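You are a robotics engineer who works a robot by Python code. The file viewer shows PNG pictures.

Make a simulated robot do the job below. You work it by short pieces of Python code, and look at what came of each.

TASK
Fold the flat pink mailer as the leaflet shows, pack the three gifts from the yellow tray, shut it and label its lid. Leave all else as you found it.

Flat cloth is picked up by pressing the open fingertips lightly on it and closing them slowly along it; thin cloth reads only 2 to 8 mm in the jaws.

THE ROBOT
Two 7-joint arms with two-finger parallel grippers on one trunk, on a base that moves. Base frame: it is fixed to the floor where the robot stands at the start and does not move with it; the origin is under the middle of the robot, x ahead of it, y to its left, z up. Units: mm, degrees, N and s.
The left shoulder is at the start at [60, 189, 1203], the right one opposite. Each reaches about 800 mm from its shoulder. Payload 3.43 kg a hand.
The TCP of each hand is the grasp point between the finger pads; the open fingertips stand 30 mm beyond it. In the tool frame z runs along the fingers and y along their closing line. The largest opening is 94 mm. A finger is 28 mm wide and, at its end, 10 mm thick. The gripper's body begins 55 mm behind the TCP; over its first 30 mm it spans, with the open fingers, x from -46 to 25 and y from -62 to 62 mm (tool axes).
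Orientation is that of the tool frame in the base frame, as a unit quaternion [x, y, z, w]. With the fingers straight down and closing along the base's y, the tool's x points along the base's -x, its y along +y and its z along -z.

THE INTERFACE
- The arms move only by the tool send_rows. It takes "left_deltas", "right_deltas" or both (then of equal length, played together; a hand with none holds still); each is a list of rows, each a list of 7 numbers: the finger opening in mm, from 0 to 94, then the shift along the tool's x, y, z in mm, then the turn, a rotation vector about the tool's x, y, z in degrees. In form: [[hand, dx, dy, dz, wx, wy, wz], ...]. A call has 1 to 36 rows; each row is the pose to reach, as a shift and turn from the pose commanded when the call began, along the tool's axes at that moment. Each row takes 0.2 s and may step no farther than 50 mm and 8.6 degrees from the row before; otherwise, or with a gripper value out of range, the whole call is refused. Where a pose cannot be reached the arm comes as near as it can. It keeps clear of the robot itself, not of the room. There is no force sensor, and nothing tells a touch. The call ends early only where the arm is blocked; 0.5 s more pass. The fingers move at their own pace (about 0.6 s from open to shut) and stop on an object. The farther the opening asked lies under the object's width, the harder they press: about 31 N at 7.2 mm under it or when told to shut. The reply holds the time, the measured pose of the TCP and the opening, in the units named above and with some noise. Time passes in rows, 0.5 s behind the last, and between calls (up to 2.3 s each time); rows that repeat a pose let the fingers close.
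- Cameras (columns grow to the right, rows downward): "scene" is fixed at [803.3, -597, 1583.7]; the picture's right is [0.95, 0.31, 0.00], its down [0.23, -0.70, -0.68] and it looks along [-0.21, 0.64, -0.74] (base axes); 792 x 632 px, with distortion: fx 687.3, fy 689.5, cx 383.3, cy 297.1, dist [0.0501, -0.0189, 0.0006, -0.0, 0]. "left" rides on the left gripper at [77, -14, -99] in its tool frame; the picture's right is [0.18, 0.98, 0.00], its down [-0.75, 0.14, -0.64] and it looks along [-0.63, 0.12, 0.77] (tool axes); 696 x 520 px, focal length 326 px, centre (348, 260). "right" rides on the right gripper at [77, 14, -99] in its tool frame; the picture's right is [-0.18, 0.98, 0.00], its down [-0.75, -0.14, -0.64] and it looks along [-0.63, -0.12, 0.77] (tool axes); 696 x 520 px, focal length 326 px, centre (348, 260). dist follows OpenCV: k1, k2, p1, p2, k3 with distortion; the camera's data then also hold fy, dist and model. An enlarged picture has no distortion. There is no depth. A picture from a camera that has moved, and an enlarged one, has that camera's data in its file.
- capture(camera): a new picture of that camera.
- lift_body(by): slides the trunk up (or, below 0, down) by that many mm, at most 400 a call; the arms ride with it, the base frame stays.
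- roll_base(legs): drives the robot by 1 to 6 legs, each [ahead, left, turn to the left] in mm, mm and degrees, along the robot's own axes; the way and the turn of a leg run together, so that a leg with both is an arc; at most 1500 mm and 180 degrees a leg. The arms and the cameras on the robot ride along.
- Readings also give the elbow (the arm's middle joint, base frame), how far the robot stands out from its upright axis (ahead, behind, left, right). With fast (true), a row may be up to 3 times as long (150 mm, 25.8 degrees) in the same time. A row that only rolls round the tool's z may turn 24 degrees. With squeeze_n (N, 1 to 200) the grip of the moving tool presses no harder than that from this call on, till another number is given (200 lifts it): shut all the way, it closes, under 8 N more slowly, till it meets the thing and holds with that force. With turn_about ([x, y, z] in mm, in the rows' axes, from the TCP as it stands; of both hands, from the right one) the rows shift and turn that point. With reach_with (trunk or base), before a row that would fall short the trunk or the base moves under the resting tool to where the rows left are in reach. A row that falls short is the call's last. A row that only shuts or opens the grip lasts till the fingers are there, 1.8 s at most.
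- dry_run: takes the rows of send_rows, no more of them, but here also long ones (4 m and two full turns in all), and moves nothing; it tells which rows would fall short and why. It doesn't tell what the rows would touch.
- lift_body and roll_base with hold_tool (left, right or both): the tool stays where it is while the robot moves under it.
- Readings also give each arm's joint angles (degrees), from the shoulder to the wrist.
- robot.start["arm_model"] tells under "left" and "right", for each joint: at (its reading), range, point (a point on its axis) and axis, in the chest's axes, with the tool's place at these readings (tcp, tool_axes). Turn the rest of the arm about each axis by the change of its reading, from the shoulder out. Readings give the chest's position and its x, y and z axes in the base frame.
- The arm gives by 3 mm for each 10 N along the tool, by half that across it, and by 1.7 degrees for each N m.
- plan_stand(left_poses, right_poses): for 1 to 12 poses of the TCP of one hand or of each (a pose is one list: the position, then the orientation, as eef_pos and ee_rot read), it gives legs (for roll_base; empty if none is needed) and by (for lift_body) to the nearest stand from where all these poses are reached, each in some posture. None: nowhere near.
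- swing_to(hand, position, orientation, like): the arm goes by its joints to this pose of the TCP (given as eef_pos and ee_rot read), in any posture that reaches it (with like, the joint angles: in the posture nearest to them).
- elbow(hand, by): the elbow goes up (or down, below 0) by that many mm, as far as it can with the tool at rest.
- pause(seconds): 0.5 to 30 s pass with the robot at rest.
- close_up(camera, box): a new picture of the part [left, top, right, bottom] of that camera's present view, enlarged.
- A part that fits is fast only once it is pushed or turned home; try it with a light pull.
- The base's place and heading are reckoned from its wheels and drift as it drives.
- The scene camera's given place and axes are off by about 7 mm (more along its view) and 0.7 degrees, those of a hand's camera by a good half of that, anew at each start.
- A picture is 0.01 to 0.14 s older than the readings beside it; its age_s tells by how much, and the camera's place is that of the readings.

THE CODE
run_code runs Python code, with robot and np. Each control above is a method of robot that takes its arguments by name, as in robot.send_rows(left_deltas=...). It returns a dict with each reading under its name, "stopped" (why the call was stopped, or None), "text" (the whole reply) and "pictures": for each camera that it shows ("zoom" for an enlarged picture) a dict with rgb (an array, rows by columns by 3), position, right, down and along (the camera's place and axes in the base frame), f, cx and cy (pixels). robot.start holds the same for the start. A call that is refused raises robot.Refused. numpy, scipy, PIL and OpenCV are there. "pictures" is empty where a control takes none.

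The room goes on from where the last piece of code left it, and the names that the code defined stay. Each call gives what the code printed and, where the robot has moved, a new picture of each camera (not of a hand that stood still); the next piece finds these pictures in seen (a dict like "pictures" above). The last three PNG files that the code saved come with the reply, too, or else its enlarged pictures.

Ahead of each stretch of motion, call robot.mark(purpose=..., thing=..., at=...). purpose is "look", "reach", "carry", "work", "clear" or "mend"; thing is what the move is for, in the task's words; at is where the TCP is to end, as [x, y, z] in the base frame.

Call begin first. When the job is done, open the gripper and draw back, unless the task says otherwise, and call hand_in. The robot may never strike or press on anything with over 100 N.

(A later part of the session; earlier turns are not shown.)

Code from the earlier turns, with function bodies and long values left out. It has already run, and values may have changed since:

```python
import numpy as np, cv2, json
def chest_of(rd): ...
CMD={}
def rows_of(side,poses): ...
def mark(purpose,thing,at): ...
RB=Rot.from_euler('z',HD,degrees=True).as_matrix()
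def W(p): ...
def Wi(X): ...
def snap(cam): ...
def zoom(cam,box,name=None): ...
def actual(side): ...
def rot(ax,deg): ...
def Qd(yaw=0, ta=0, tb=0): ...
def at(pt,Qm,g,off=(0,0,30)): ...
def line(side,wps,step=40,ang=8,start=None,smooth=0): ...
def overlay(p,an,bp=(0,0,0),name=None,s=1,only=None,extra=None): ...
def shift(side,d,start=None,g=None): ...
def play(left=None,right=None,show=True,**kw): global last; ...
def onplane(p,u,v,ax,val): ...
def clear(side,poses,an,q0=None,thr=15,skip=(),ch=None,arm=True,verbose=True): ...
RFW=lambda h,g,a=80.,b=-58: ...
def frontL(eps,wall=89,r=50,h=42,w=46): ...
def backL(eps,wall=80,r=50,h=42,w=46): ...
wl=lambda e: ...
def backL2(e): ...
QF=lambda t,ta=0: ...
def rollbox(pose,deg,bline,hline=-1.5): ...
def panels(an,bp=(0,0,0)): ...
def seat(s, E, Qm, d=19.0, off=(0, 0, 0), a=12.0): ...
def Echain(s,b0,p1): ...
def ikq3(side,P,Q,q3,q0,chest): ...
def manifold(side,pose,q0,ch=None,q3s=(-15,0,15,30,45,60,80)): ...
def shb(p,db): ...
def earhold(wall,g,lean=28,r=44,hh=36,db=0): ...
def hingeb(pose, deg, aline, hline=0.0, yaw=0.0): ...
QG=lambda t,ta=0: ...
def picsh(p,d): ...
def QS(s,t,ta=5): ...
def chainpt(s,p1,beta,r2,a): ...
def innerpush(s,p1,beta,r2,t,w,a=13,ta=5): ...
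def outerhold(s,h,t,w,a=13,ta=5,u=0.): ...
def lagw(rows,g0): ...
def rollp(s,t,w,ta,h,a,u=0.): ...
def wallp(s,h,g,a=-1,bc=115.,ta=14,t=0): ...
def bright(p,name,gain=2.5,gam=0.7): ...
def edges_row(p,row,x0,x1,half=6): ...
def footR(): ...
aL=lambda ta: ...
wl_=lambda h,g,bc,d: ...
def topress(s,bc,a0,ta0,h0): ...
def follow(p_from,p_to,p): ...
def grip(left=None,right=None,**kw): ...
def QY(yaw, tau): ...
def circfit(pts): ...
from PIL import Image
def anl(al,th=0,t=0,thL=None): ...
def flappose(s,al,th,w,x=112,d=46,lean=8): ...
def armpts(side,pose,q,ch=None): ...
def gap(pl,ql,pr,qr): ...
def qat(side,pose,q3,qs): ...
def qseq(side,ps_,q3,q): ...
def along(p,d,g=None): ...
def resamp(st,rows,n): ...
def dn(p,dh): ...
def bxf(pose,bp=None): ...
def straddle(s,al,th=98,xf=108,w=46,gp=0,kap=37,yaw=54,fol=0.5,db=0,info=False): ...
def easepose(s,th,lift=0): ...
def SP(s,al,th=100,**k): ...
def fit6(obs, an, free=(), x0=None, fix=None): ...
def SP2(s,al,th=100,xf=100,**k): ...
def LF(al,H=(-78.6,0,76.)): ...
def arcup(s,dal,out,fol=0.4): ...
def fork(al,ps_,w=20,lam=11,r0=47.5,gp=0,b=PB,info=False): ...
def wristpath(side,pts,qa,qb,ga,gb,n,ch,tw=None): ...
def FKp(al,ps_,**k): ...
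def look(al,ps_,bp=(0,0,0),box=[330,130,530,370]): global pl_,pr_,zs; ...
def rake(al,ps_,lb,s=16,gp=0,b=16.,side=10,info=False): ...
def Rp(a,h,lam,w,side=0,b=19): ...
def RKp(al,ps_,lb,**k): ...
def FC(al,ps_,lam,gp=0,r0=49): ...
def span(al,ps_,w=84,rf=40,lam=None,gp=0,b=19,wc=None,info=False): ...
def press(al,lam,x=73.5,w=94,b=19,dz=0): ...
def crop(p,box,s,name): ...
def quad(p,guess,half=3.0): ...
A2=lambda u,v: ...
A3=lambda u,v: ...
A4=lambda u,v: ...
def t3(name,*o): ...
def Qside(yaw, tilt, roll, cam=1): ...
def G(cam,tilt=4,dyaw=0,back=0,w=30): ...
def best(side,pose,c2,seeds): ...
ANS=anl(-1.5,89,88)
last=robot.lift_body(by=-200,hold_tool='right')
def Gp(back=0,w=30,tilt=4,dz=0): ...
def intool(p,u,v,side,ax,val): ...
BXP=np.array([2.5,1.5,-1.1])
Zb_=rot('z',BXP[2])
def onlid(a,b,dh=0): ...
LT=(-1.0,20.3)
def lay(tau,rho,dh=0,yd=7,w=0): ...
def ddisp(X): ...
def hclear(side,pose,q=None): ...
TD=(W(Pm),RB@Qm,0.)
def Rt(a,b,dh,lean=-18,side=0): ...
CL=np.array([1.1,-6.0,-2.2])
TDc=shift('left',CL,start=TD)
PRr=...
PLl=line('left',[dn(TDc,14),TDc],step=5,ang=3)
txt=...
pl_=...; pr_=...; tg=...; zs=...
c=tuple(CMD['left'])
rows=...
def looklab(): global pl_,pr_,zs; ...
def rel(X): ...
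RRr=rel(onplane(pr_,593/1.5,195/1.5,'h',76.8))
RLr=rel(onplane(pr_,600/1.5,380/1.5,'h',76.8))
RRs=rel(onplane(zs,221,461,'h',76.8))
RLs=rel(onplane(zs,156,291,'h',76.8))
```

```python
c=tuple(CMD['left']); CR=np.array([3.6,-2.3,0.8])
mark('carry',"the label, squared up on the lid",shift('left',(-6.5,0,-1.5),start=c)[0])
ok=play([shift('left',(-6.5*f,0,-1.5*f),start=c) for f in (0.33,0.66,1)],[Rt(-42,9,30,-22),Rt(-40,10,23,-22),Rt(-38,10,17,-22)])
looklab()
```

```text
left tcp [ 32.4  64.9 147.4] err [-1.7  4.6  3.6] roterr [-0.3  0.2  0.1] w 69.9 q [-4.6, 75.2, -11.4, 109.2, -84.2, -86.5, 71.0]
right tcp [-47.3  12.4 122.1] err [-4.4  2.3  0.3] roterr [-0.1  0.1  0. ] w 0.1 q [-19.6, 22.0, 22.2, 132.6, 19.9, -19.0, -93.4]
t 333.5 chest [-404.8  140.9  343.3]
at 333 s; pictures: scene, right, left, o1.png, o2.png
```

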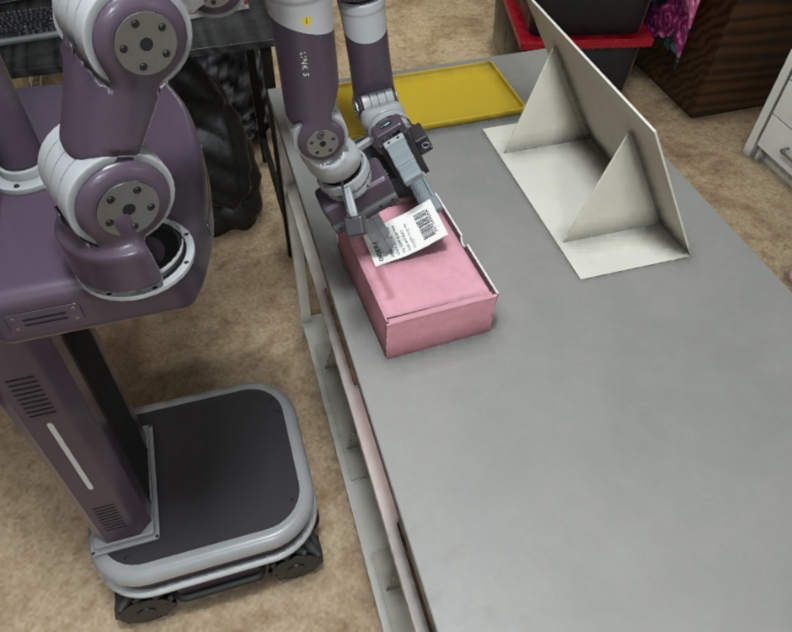

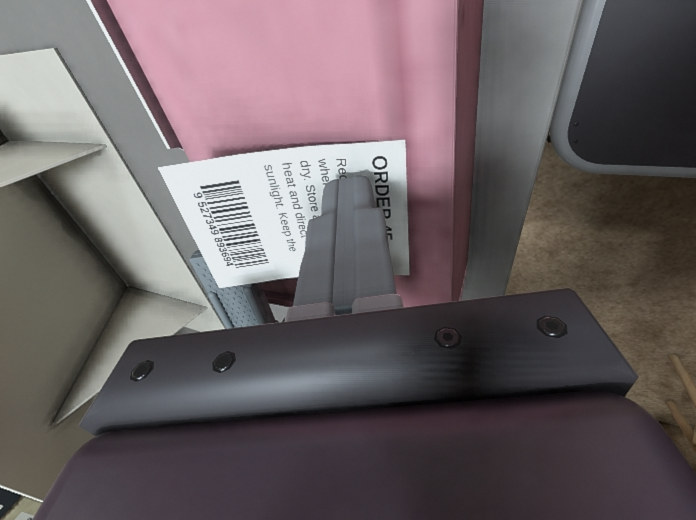

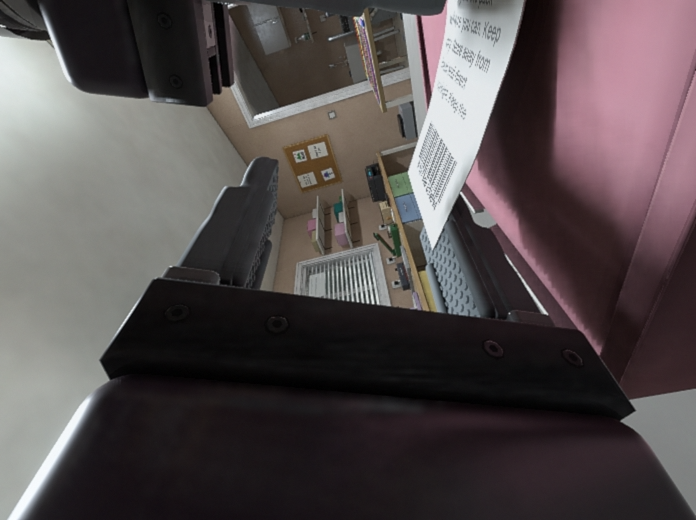

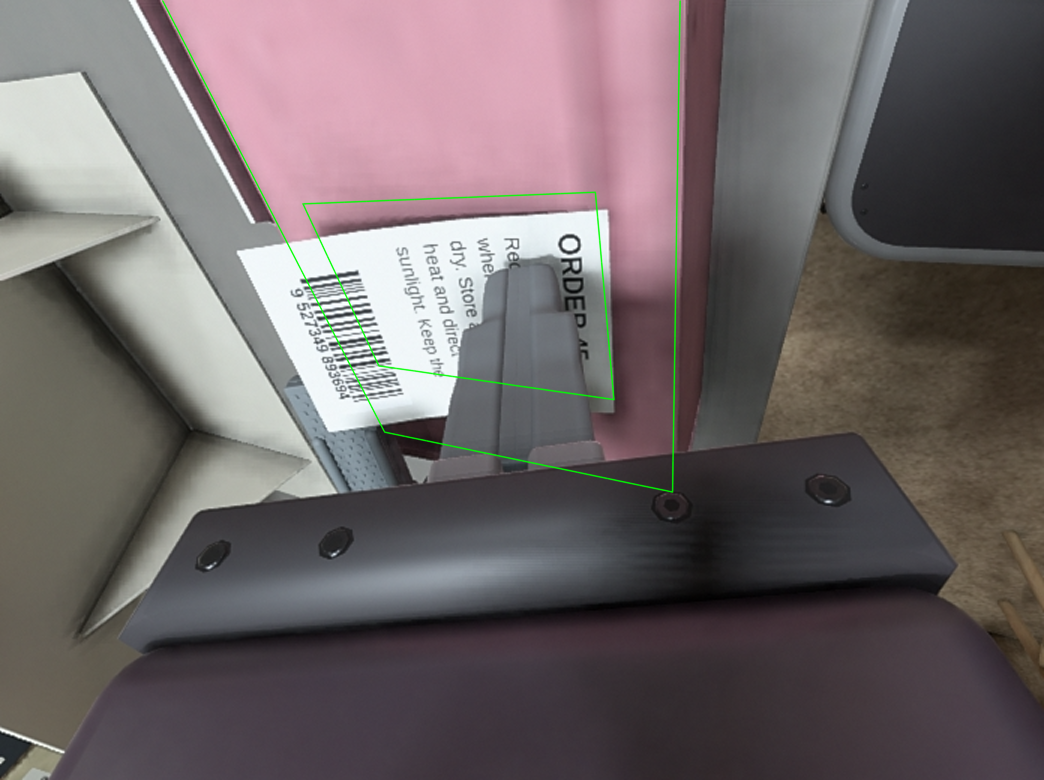

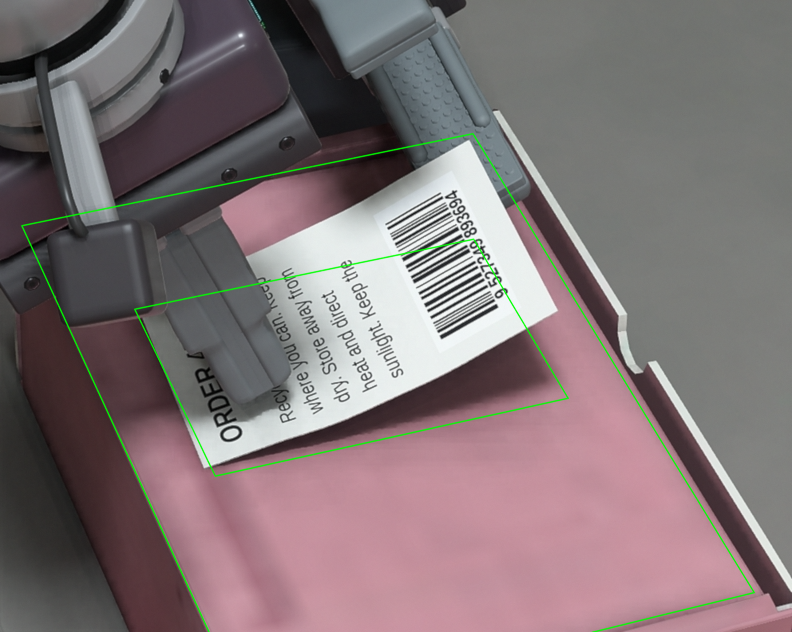

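```python
RRr=rel(onplane(pr_,608/1.5,210/1.5,'h',76.8)); RLr=rel(onplane(pr_,614/1.5,412/1.5,'h',76.8)); RRs=rel(onplane(zs,203,468,'h',76.8))
FRx=rel(t3('FR',(pr_,237/1.5,250/1.5),(zs,557,310),(pl_,408,175))); FLx=rel(t3('FL',(pr_,329/1.5,432/1.5),(zs,469,140),(pl_,433,249)))
print(RRr,RLr,RRs,FRx,FLx)
rc=(RRr+RLr)/2+(RRs-RRr)/2; fc=(FRx+FLx)/2; y1=np.degrees(np.arctan2(-(RLr-RRr)[0],(RLr-RRr)[1])); y2=np.degrees(np.arctan2((fc-rc)[1],(fc-rc)[0])); print(rc,y1,y2)
dy=-(y1+y2)/2; c=tuple(CMD['left']); piv=Zb_@rc+[BXP[0],BXP[1],0]; tgt=onlid(LT[0]-56.2,LT[1]); tgt[2]=piv[2]
def corr(f): 
    Z=rot('z',dy*f); return (W(piv+(tgt-piv)*f+Z@(Wi(c[0])-piv)),RB@Z@RB.T@c[1],c[2])
LC_=corr(1); print(Wi(LC_[0]),Wi(c[0]))
eL=(actual('left')[0]-c[0]); La=(LC_[0]+eL,LC_[1],70.); qLn=[np.array(last['left_joint angles'])]; print(hclear('left',La))
for b in (10,15,20):
    p=Rt(-39,b,0,-22); print(b,gap([La],qLn,[shift('right',-CR,start=p)],[np.array(last['right_joint angles'])]))
```

```text
FR [ 49.3 -18.4 113.4] [1.6 1.  1.6]
FL [ 51.9  56.1 117.8] [1.5 1.6 0.6]
[-60.5 -12.5  76.8] [-57.1  65.   76.8] [-59.5 -13.6  76.8] [ 47.2 -19.  113.4] [ 48.3  55.5 117.8]
[-58.3  25.7  76.8] -2.528107480421356 -4.0313675926814065
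[ 33.1  59.9 143.8] [ 34.1  60.3 143.8]
{'fing': (50.5, 17.1), 'body': (11.1, 6.2), 'cam': (40.9, 43.5)}
10 [10.]
15 [10.]
20 [10.]
at 333 s; pictures: none, as the robot has not moved
```

```python
CR=np.array([4.3,-2.3,0.])
mark('work',"square the label and press its rear end down",Rt(-37,19,0,-22)[0])
ok=play([corr(0.33),corr(0.66),corr(1)],[Rt(-38,14,16,-22),Rt(-37.5,17,15,-22),Rt(-37,19,13,-22),Rt(-37,19,9,-22),Rt(-37,19,5,-22),Rt(-37,19,1.5,-22),Rt(-37,19,-1.5,-22)])
looklab()
```

```text
left tcp [ 31.   63.7 146.5] err [-2.   3.8  2.7] roterr [-0.2  0.   0.1] w 69.9 q [-4.8, 74.4, -10.4, 111.4, -80.6, -86.5, 68.7]
right tcp [-45.7  21.  109.2] err [-4.6  1.9  6.7] roterr [-0.4 -0.6  0. ] w 0.1 q [-21.7, 24.8, 23.3, 130.5, 20.9, -21.2, -92.3]
t 335.5 chest [-406.7  142.2  342.1]
Traceback (most recent call last):
  File "code226", line 4, in <module>
    looklab()
    ~~~~~~~^^
  File "code222", line 7, in looklab
    pl_=snap('left'); pr_=snap('right'); zs=zoom('scene',[335,170,495,300])
  File "code17", line 7, in snap
    def snap(cam): return fix(cam,robot.capture(camera=cam)['pictures'][cam])
                          ~~~^^^^^^^^^^^^^^^^^^^^^^^^^^^^^^^^^^^^^^^^^^^^^^^^
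  File "code17", line 6, in fix
    t,M=corr(cam,p,CC); d=dict(p); d.update(position=t,right=M[:,0],down=M[:,1],along=M[:,2]); return d
        ~~~~^^^^^^^^^^
TypeError: corr() takes 1 positional argument but 3 were given
at 336 s; pictures: scene, right, left
```

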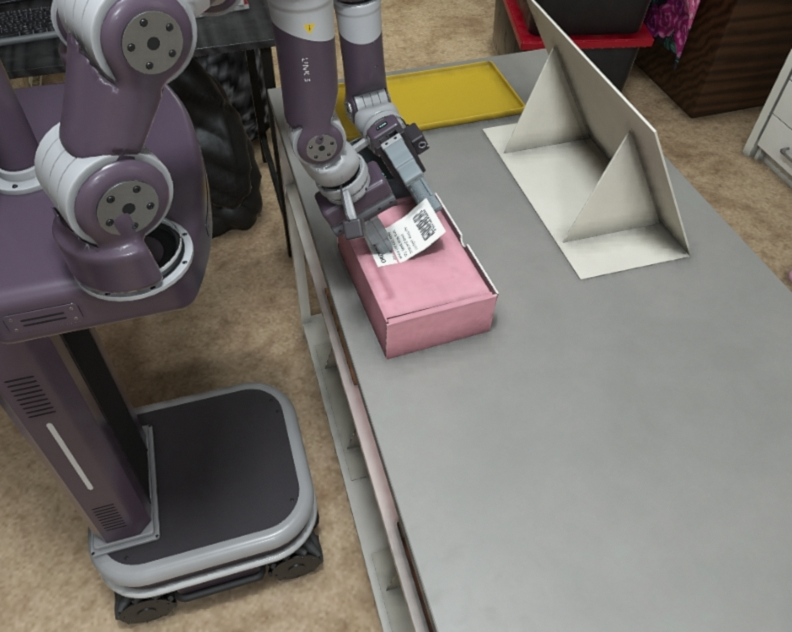

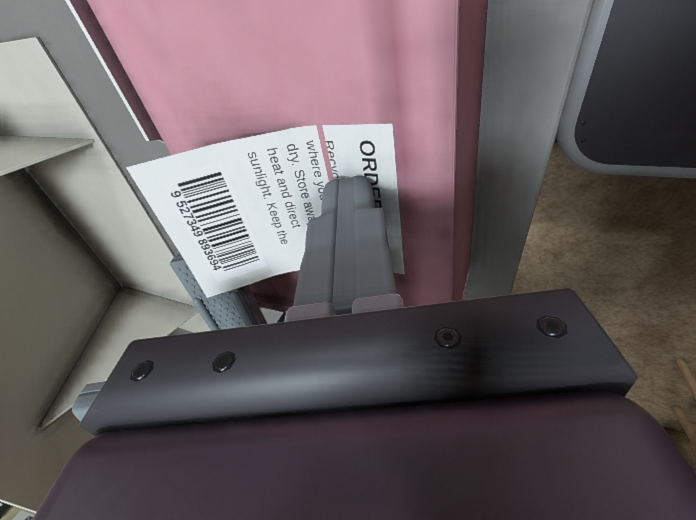

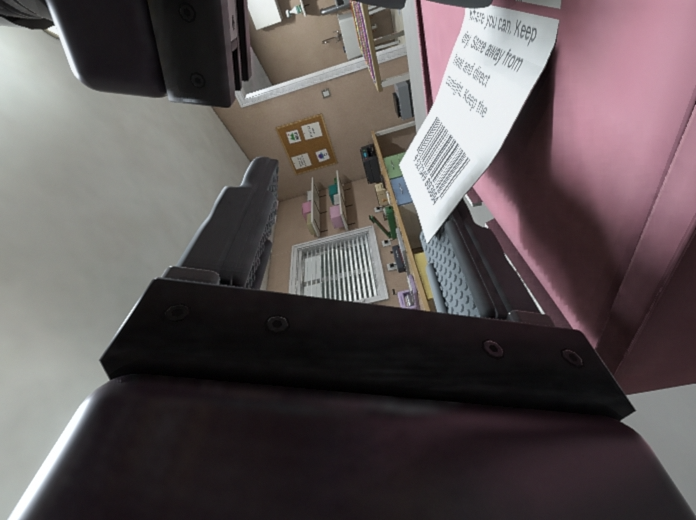

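```python
import linecache,ast
lcorr=corr
for k in list(linecache.cache):
    if k.startswith('code') and k not in('code225','code226'):
        src=''.join(linecache.getlines(k))
        if 'def corr(' in src:
            for nd in ast.parse(src).body:
                if isinstance(nd,ast.FunctionDef) and nd.name=='corr' and len(nd.args.args)==3:
                    s_=ast.get_source_segment(src,nd); print(k,s_); exec(s_,globals())
looklab(); zr=zoom('right',[240,90,440,240],'zr.png')
```

```text
code16 def corr(cam,p,C):
    M=camM(p); c=C[cam]
    return p['position']+M@c[:3], M@Rot.from_rotvec(np.radians(c[3:6])).as_matrix()
at 336 s; pictures: o1.png, o2.png, zr.png
```

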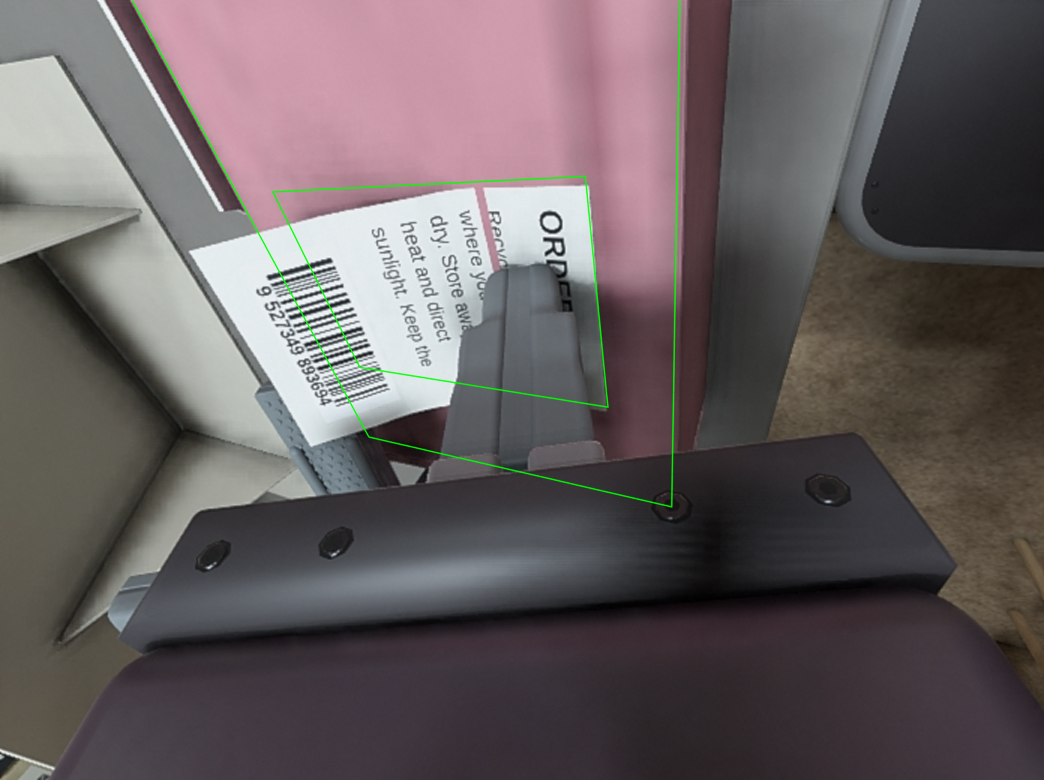

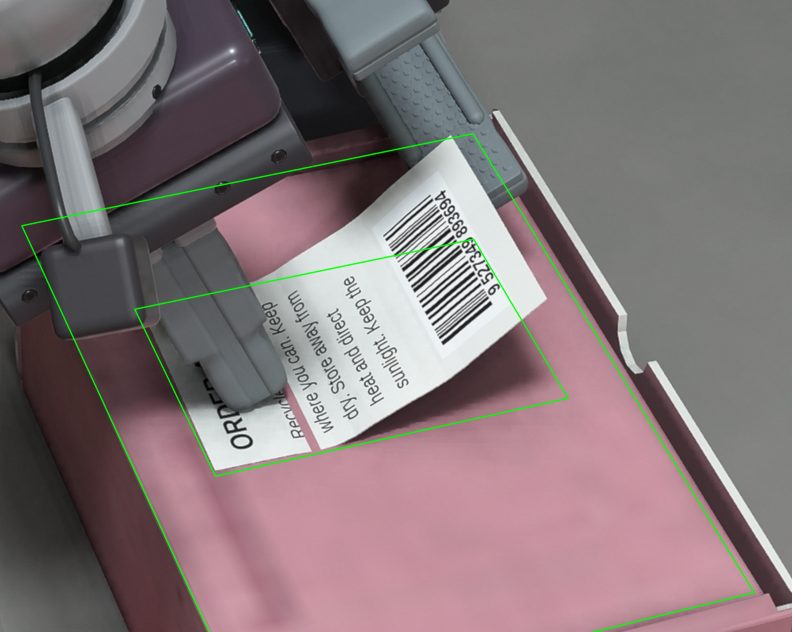

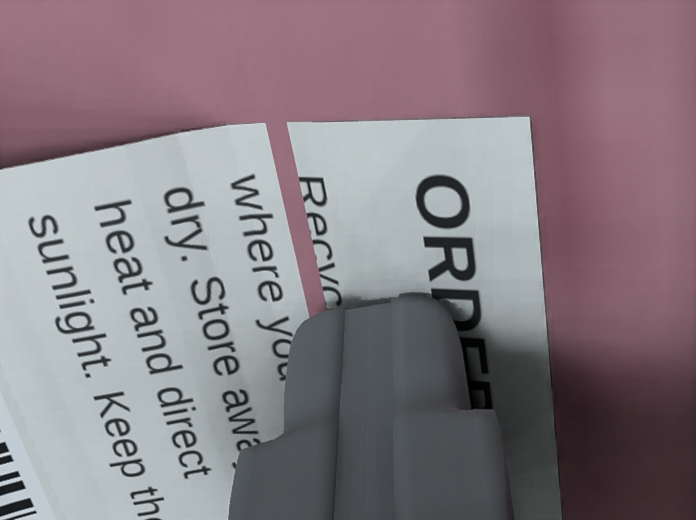

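```python
c=tuple(CMD['left'])
endL=(W((75,215,215)),RB@Qside(0,14,8,-1),70.)
rows=[shift('left',d,start=c) for d in ((6,7,0),(13,17,0),(19,32,2))]
rows+=line('left',[shift('left',(26,60,14),start=c),endL],step=32,ang=6,smooth=20,start=rows[-1])
print([hclear('left',p)['body'] for p in rows])
mark('clear',"the label, left hand",endL[0])
ok=play(rows,None)
looklab()
```

```text
[(7.4, 3.8), (7.0, 13.1), (8.0, 28.2), (18.6, 55.7), (35.0, 87.1), (52.9, 119.1), (71.4, 151.4), (90.4, 183.9)]
left tcp [ 74.3 221.2 218.2] err [-0.7  6.2  3.2] roterr [-0.2  0.2  0.1] w 69.9 q [17.1, 61.6, -14.3, 109.4, -107.3, -82.4, 105.2]
right tcp [-45.6  21.  109.3] err [-4.6  1.9  6.8] roterr [-0.5 -0.6  0. ] w 0.1 q [-21.7, 24.8, 23.2, 130.6, 21.0, -21.2, -92.4]
t 337.7 chest [-406.5  142.5  342. ]
at 338 s; pictures: scene, left, o1.png, o2.png
```

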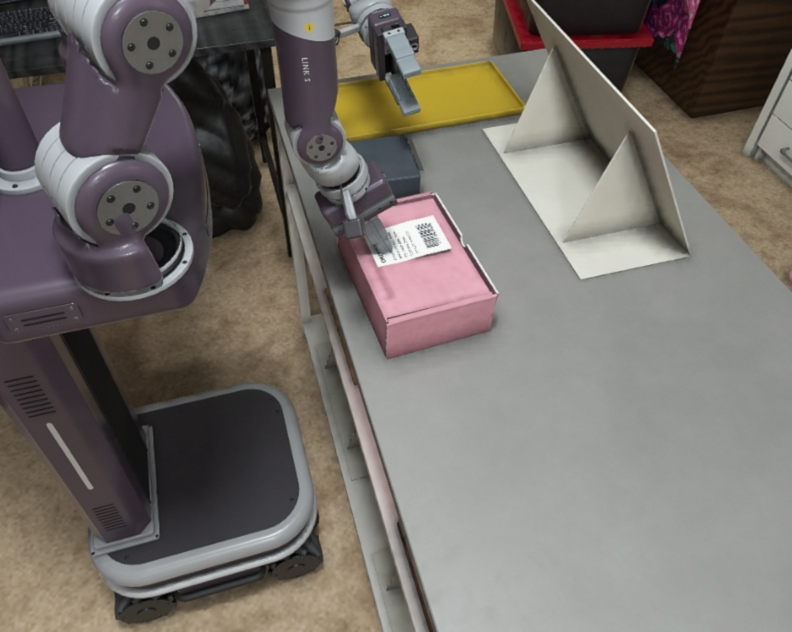

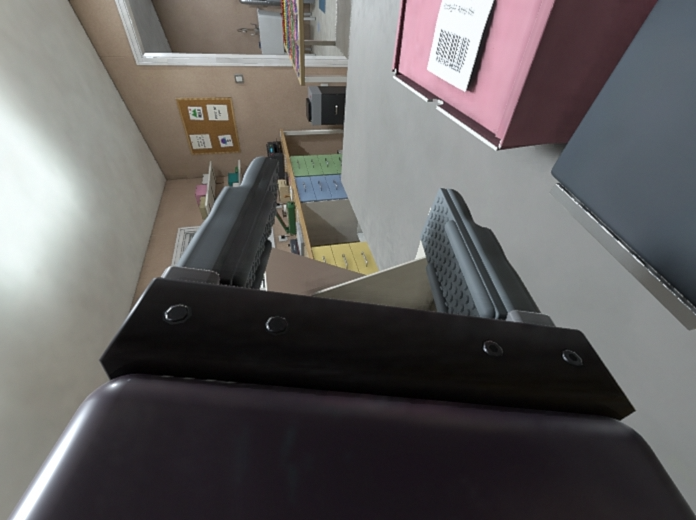

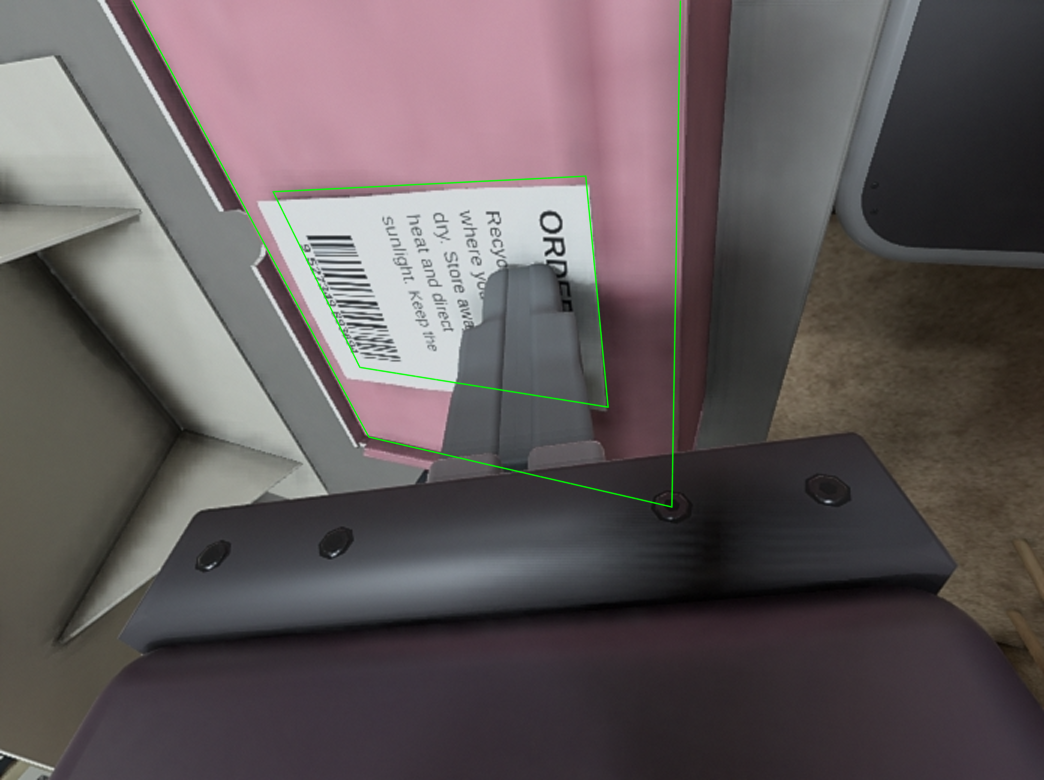

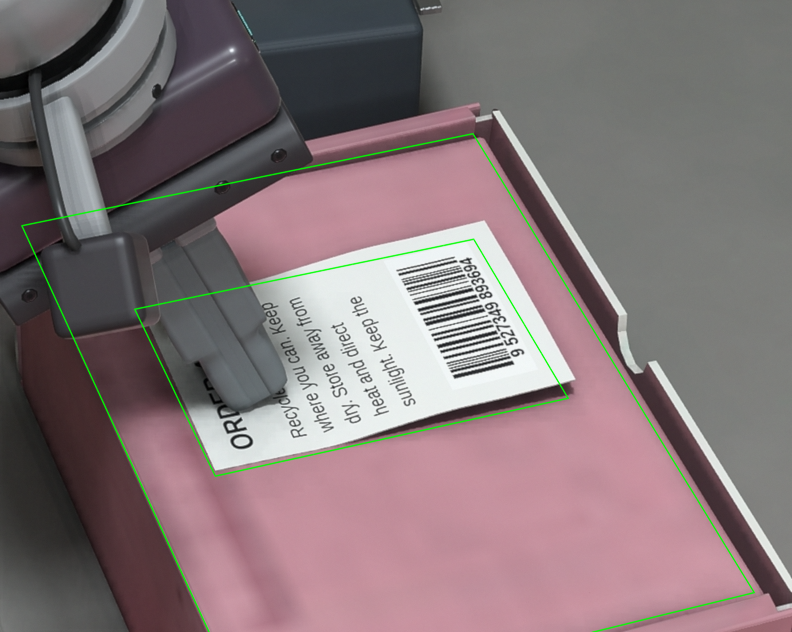

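```python
def dab(a0,a1,b=19.5):
    return [Rt(a0,b,7,-22),Rt(a0+0.25*(a1-a0),b,15,-22),Rt(a0+0.8*(a1-a0),b,15,-22),Rt(a1,b,9,-22),Rt(a1,b,4,-22),Rt(a1,b,0.5,-22),Rt(a1,b,0.5,-22)]
rows=dab(-37,4)+dab(4,43)
txt=robot.dry_run(right_deltas=rows_of('right',rows))['text']; print(txt)
if 'every row' in txt:
    mark('work',"press the label's middle down",rows[6][0]); ok=play(None,rows[:7])
    zs1=zoom('scene',[350,190,480,290],'z1.png')
    if ok:
        mark('work',"press the label's front end down",rows[-1][0]); ok=play(None,rows[7:])
    looklab()
```

```text
every row is in reach
left tcp [ 74.5 221.7 218.2] err [-0.5  6.7  3.2] roterr [-0.3  0.2  0.1] w 69.9 q [17.1, 61.5, -14.2, 109.5, -107.3, -82.4, 105.1]
right tcp [ -2.6  22.1 108.2] err [-2.6  3.2  5.2] roterr [-0.2 -0.5  0. ] w 0.1 q [-19.1, 29.3, 19.1, 124.2, 23.9, -15.6, -98.2]
t 339.2 chest [-406.3  142.5  343.1]
left tcp [ 75.2 221.7 218. ] err [0.2 6.7 3. ] roterr [-0.3  0.2  0.2] w 69.9 q [17.1, 61.6, -14.2, 109.3, -107.3, -82.5, 105.2]
right tcp [ 34.9  21.4 107.2] err [-4.   3.3  5.4] roterr [-0.3 -0.3  0. ] w 0.1 q [-17.1, 35.5, 12.7, 119.1, 31.9, -10.6, -108.4]
t 340.9 chest [-406.5  142.5  342.9]
at 341 s; pictures: scene, right, z1.png, o1.png, o2.png
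```

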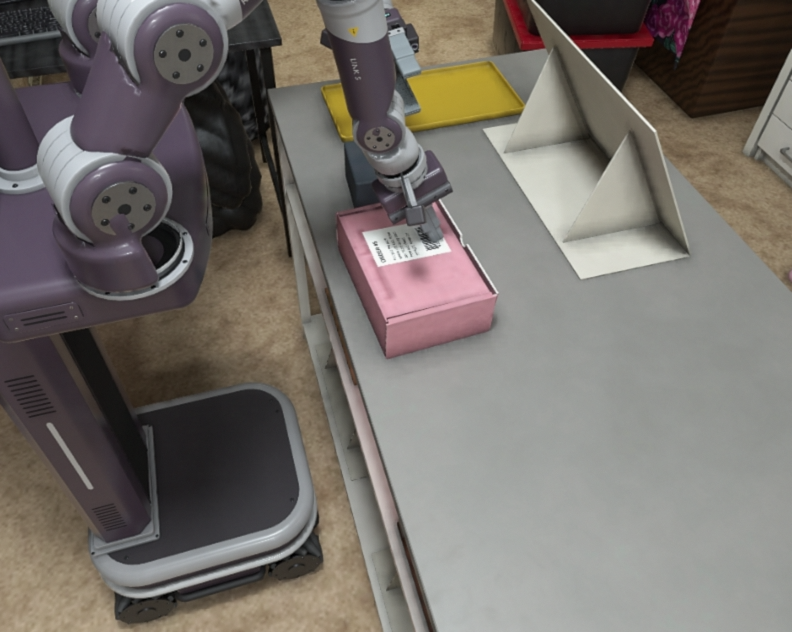

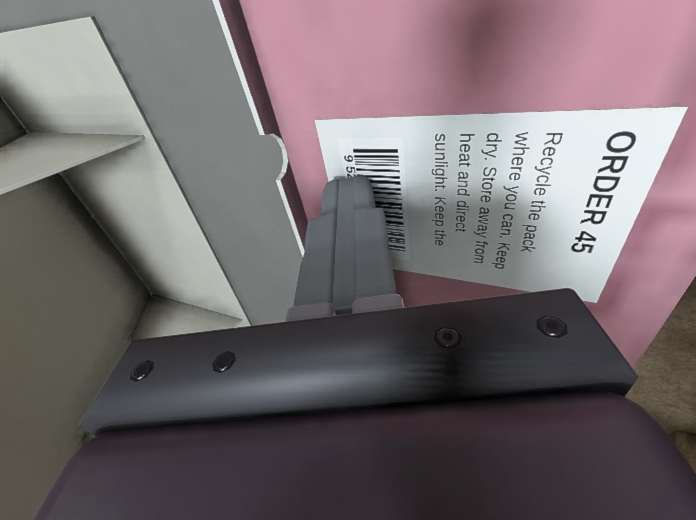

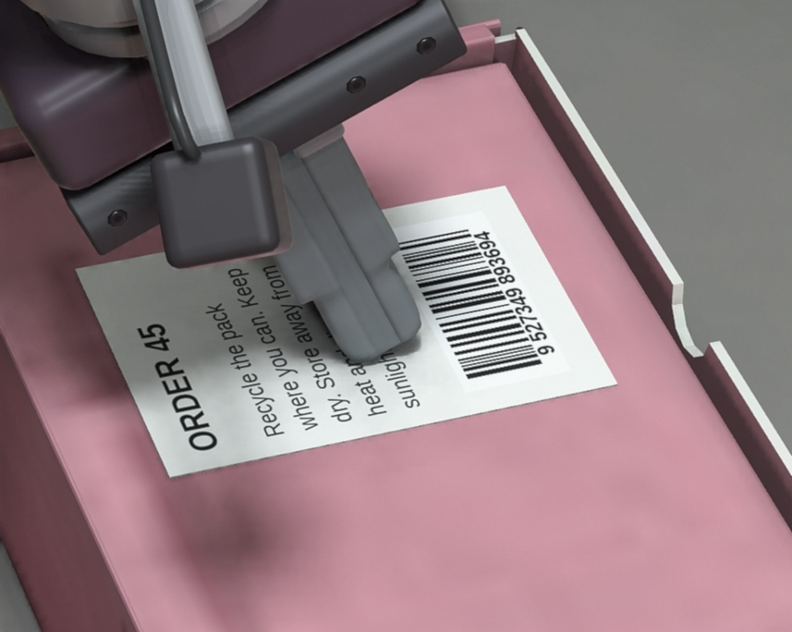

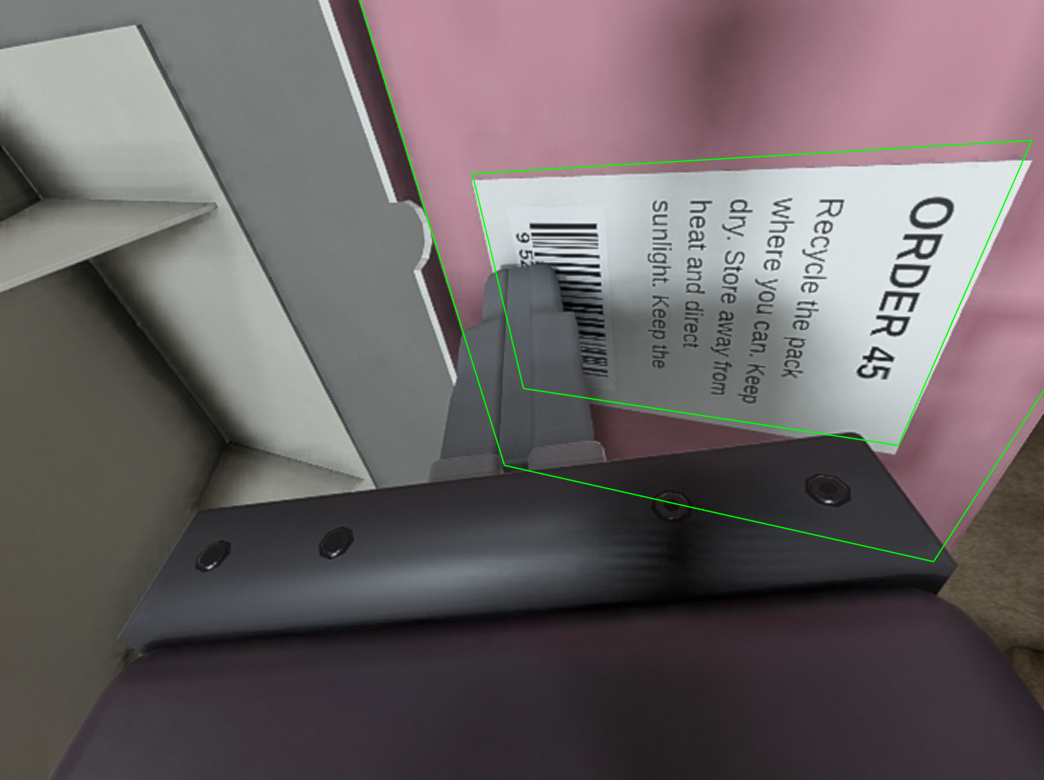

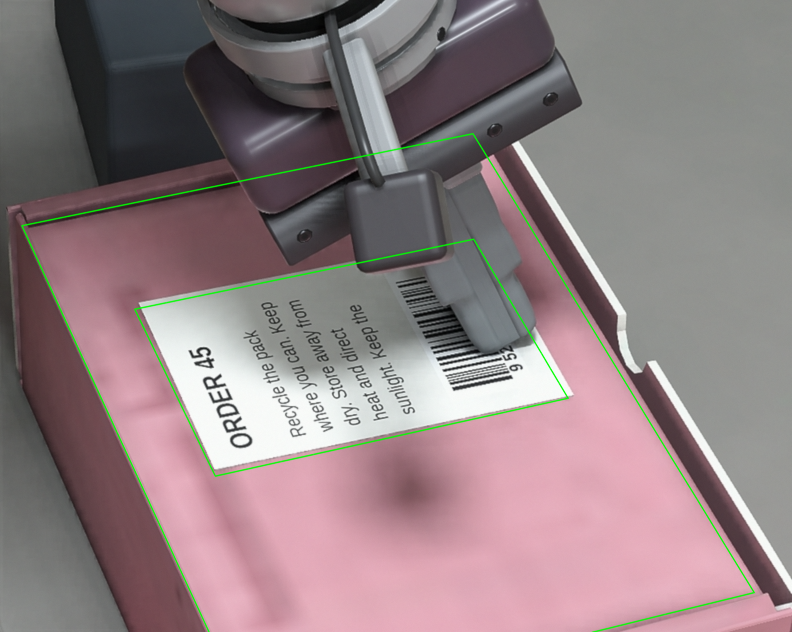

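```python
c=tuple(CMD['right'])
up1=(c[0]+RB@np.array([-4,0,22.]),c[1],0.); endR=(W((20,-170,270)),RB@Qd(80,-20,0),60.)
rows=[dn(c,8)]+line('right',[up1,(c[0]+RB@np.array([-12,-30,80.]),c[1],25.),endR],step=38,ang=6,smooth=25,start=dn(c,8))
txt=robot.dry_run(right_deltas=rows_of('right',rows))['text']; print(len(rows),txt)
if 'every row' in txt:
    mark('clear',"the labelled mailer",endR[0]); ok=play(None,rows)
    ps=snap('scene'); pr_=snap('right'); pl_=snap('left')
    zs=zoom('scene',[325,180,510,365],'zs.png')
```

```text
8 right hand would fall short: row 4, 5, 6, 7, 8 (row 4: joint 7 at its end (1 is at the shoulder); short by 25.0 mm and 1.0 degrees; another posture of the arm reaches the last pose; with reach_with the robot looks for a place from which the rows are in reach)
at 341 s; pictures: scene
```

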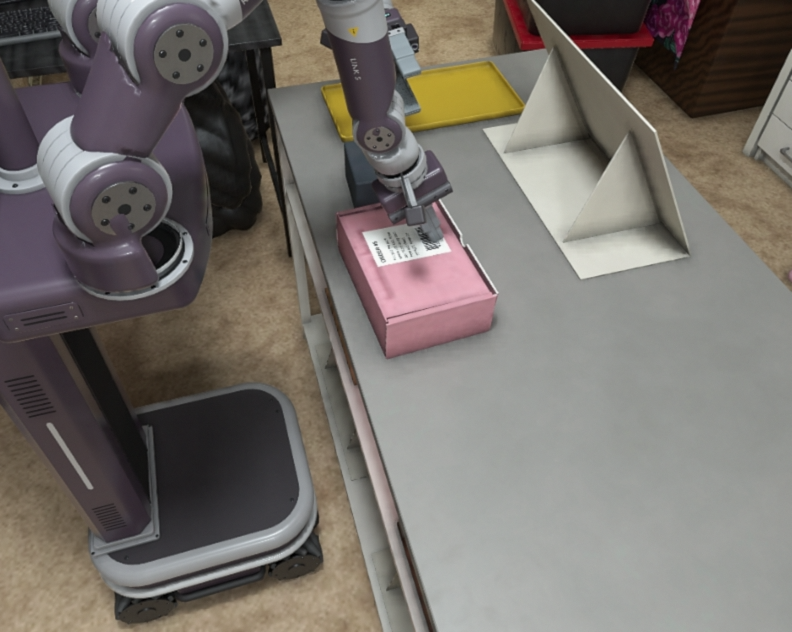

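```python
ch=chest_of(last); qR=np.array(last['right_joint angles'])
s1=dn(c,9); qa=qat('right',s1,qR[2],qR); qb=qa.copy(); qb[4:]=[20,-22,-96]; qb[2]=10
wp,qw=wristpath('right',[Wi(s1[0]),Wi(s1[0])+[0,0,70],(45,-70,235),(35,-150,265)],qa,qb,0,60,8,ch)
rows=line('right',[s1]+wp,step=36,ang=7); rows=[s1]+[(p[0],p[1],0. if i==0 else p[2]) for i,p in enumerate(line('right',wp,step=36,ang=7,start=s1))]
print(np.round([np.r_[Wi(p[0]),p[2]] for p in rows]).tolist()); clear('right',rows[1:],ANS,thr=20)
txt=robot.dry_run(right_deltas=rows_of('right',rows))['text']; print(len(rows),txt)
if 'every row' in txt:
    mark('clear',"the labelled mailer",rows[-1][0]); ok=play(None,rows)
    ps=snap('scene'); pr_=snap('right'); pl_=snap('left')
    zs=zoom('scene',[325,180,510,365],'zs.png')
```

```text
[[39.0, 18.0, 111.0, 0.0], [39.0, 11.0, 144.0, 0.0], [40.0, -7.0, 173.0, 17.0], [41.0, -31.0, 198.0, 26.0], [41.0, -58.0, 219.0, 34.0], [40.0, -88.0, 237.0, 43.0], [38.0, -118.0, 252.0, 51.0], [35.0, -150.0, 265.0, 60.0]]
right 7 rows; near: {} ('q end', array([  6. ,   9.3,  12.2, 133.1,  20.3, -21.7, -96.3]), 'max dq', array([4.5, 5.5, 0.2, 3.2, 2.1, 1.9, 2.3]))
8 every row is in reach
left tcp [ 74.5 221.  216.9] err [-0.5  6.   1.9] roterr [-0.3  0.2  0.2] w 69.9 q [17.1, 61.4, -14.2, 109.5, -107.3, -82.4, 105.1]
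right tcp [  28.9 -147.9  262.9] err [-6.1  2.1 -2.1] roterr [-0.  -0.1  0.4] w 60.4 q [6.3, 7.6, 13.6, 134.3, 18.5, -22.9, -94.7]
t 342.9 chest [-405.9  140.4  342.4]
at 343 s; pictures: scene, right, zs.png
```

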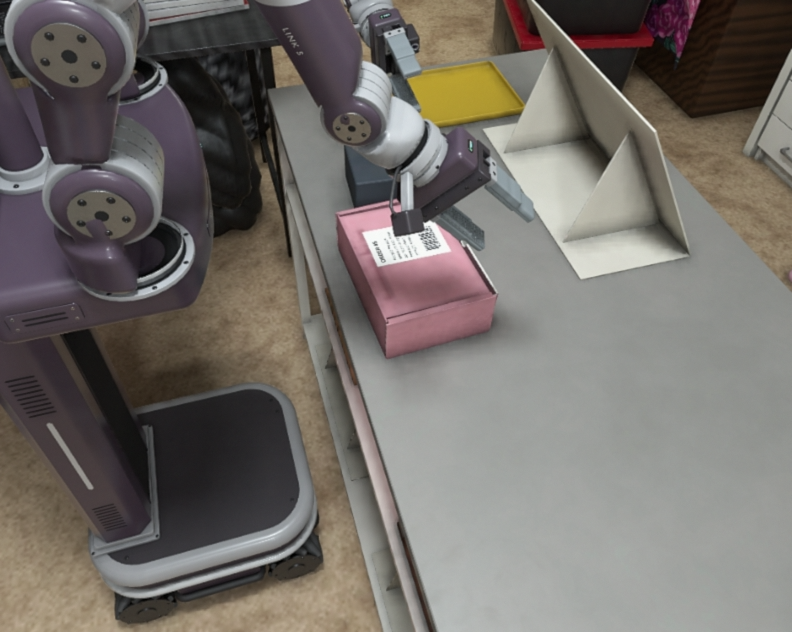

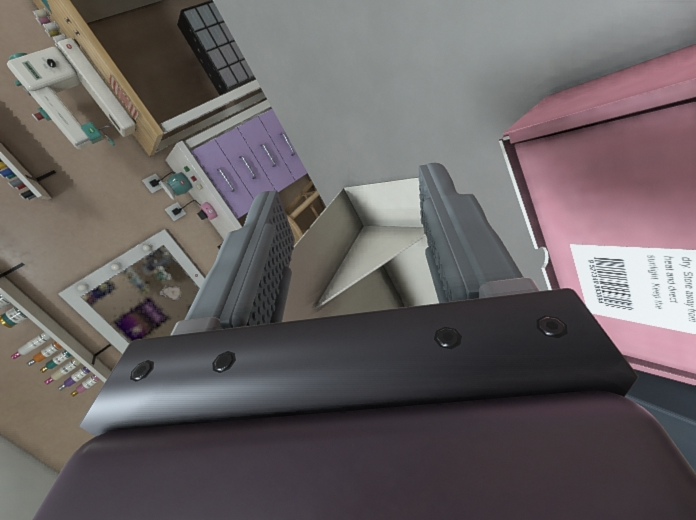

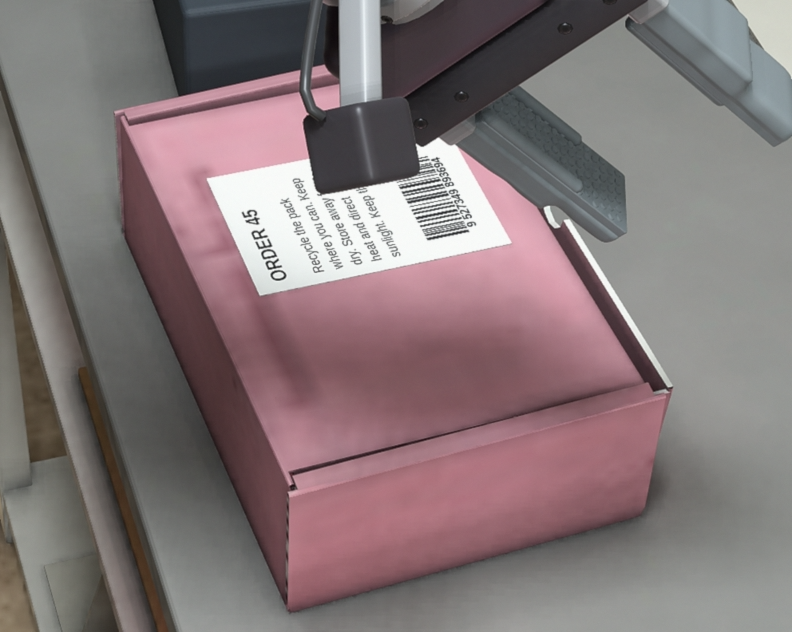

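```python
zl=zoom('left',[380,0,560,160],'z1.png'); zr=zoom('right',[490,100,696,380],'z2.png')
s0=robot.start['pictures']['scene']['rgb']; s1_=snap('scene')['rgb']
Image.fromarray(np.hstack([cv2.resize(im[30:300,300:720],None,fx=1.7,fy=1.7,interpolation=cv2.INTER_CUBIC) for im in (s0,s1_)])).save('a.png')
cs=[rel(onplane(zs,u,v,'h',h)) for u,v,h in ((259,295,76.8),(207,178,76.8),(511,243,73.1))]; print(np.round(cs,1),'centre',(cs[1]+cs[2])/2,'yaw',np.degrees(np.arctan2((cs[2]-cs[0])[1],(cs[2]-cs[0])[0])))
```

```text
[[-56.7 -14.8  76.8]
 [-54.8  60.7  76.8]
 [ 57.  -16.9  73.1]] centre [ 1.1 21.9 74.9] yaw -1.0617829945557553
at 343 s; pictures: z1.png, z2.png, a.png
```

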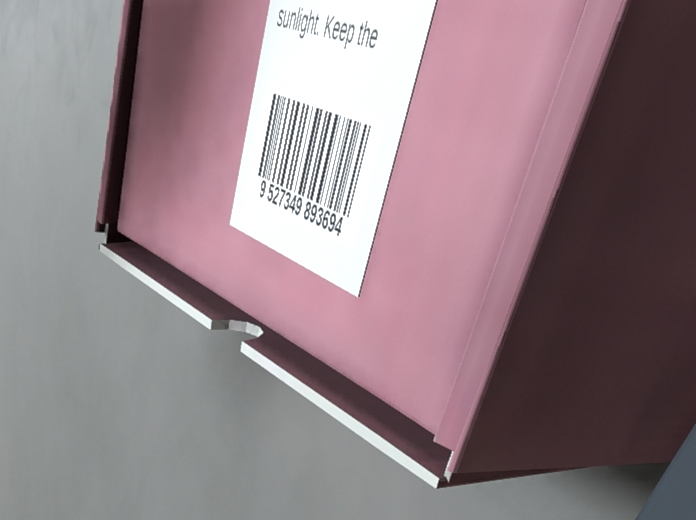

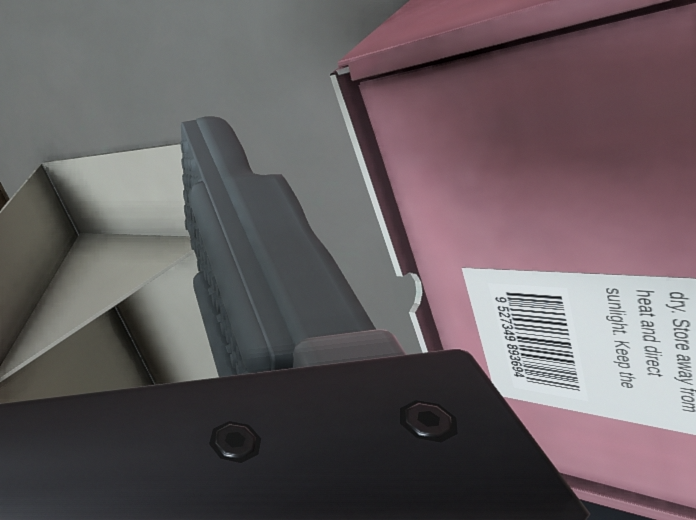

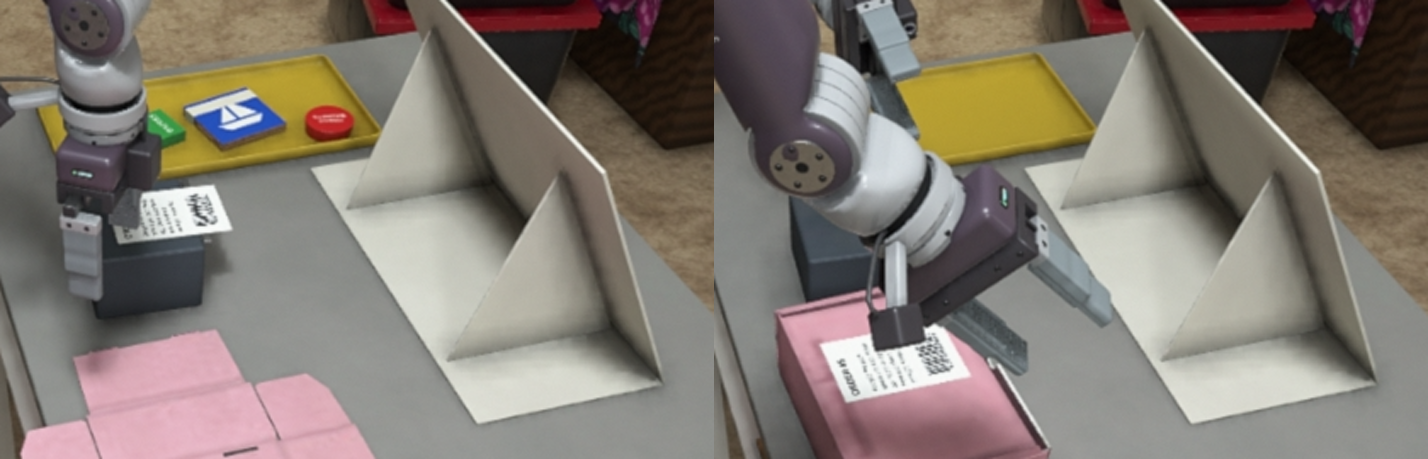

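Request:
hand_in()

```text
Handed in.
```

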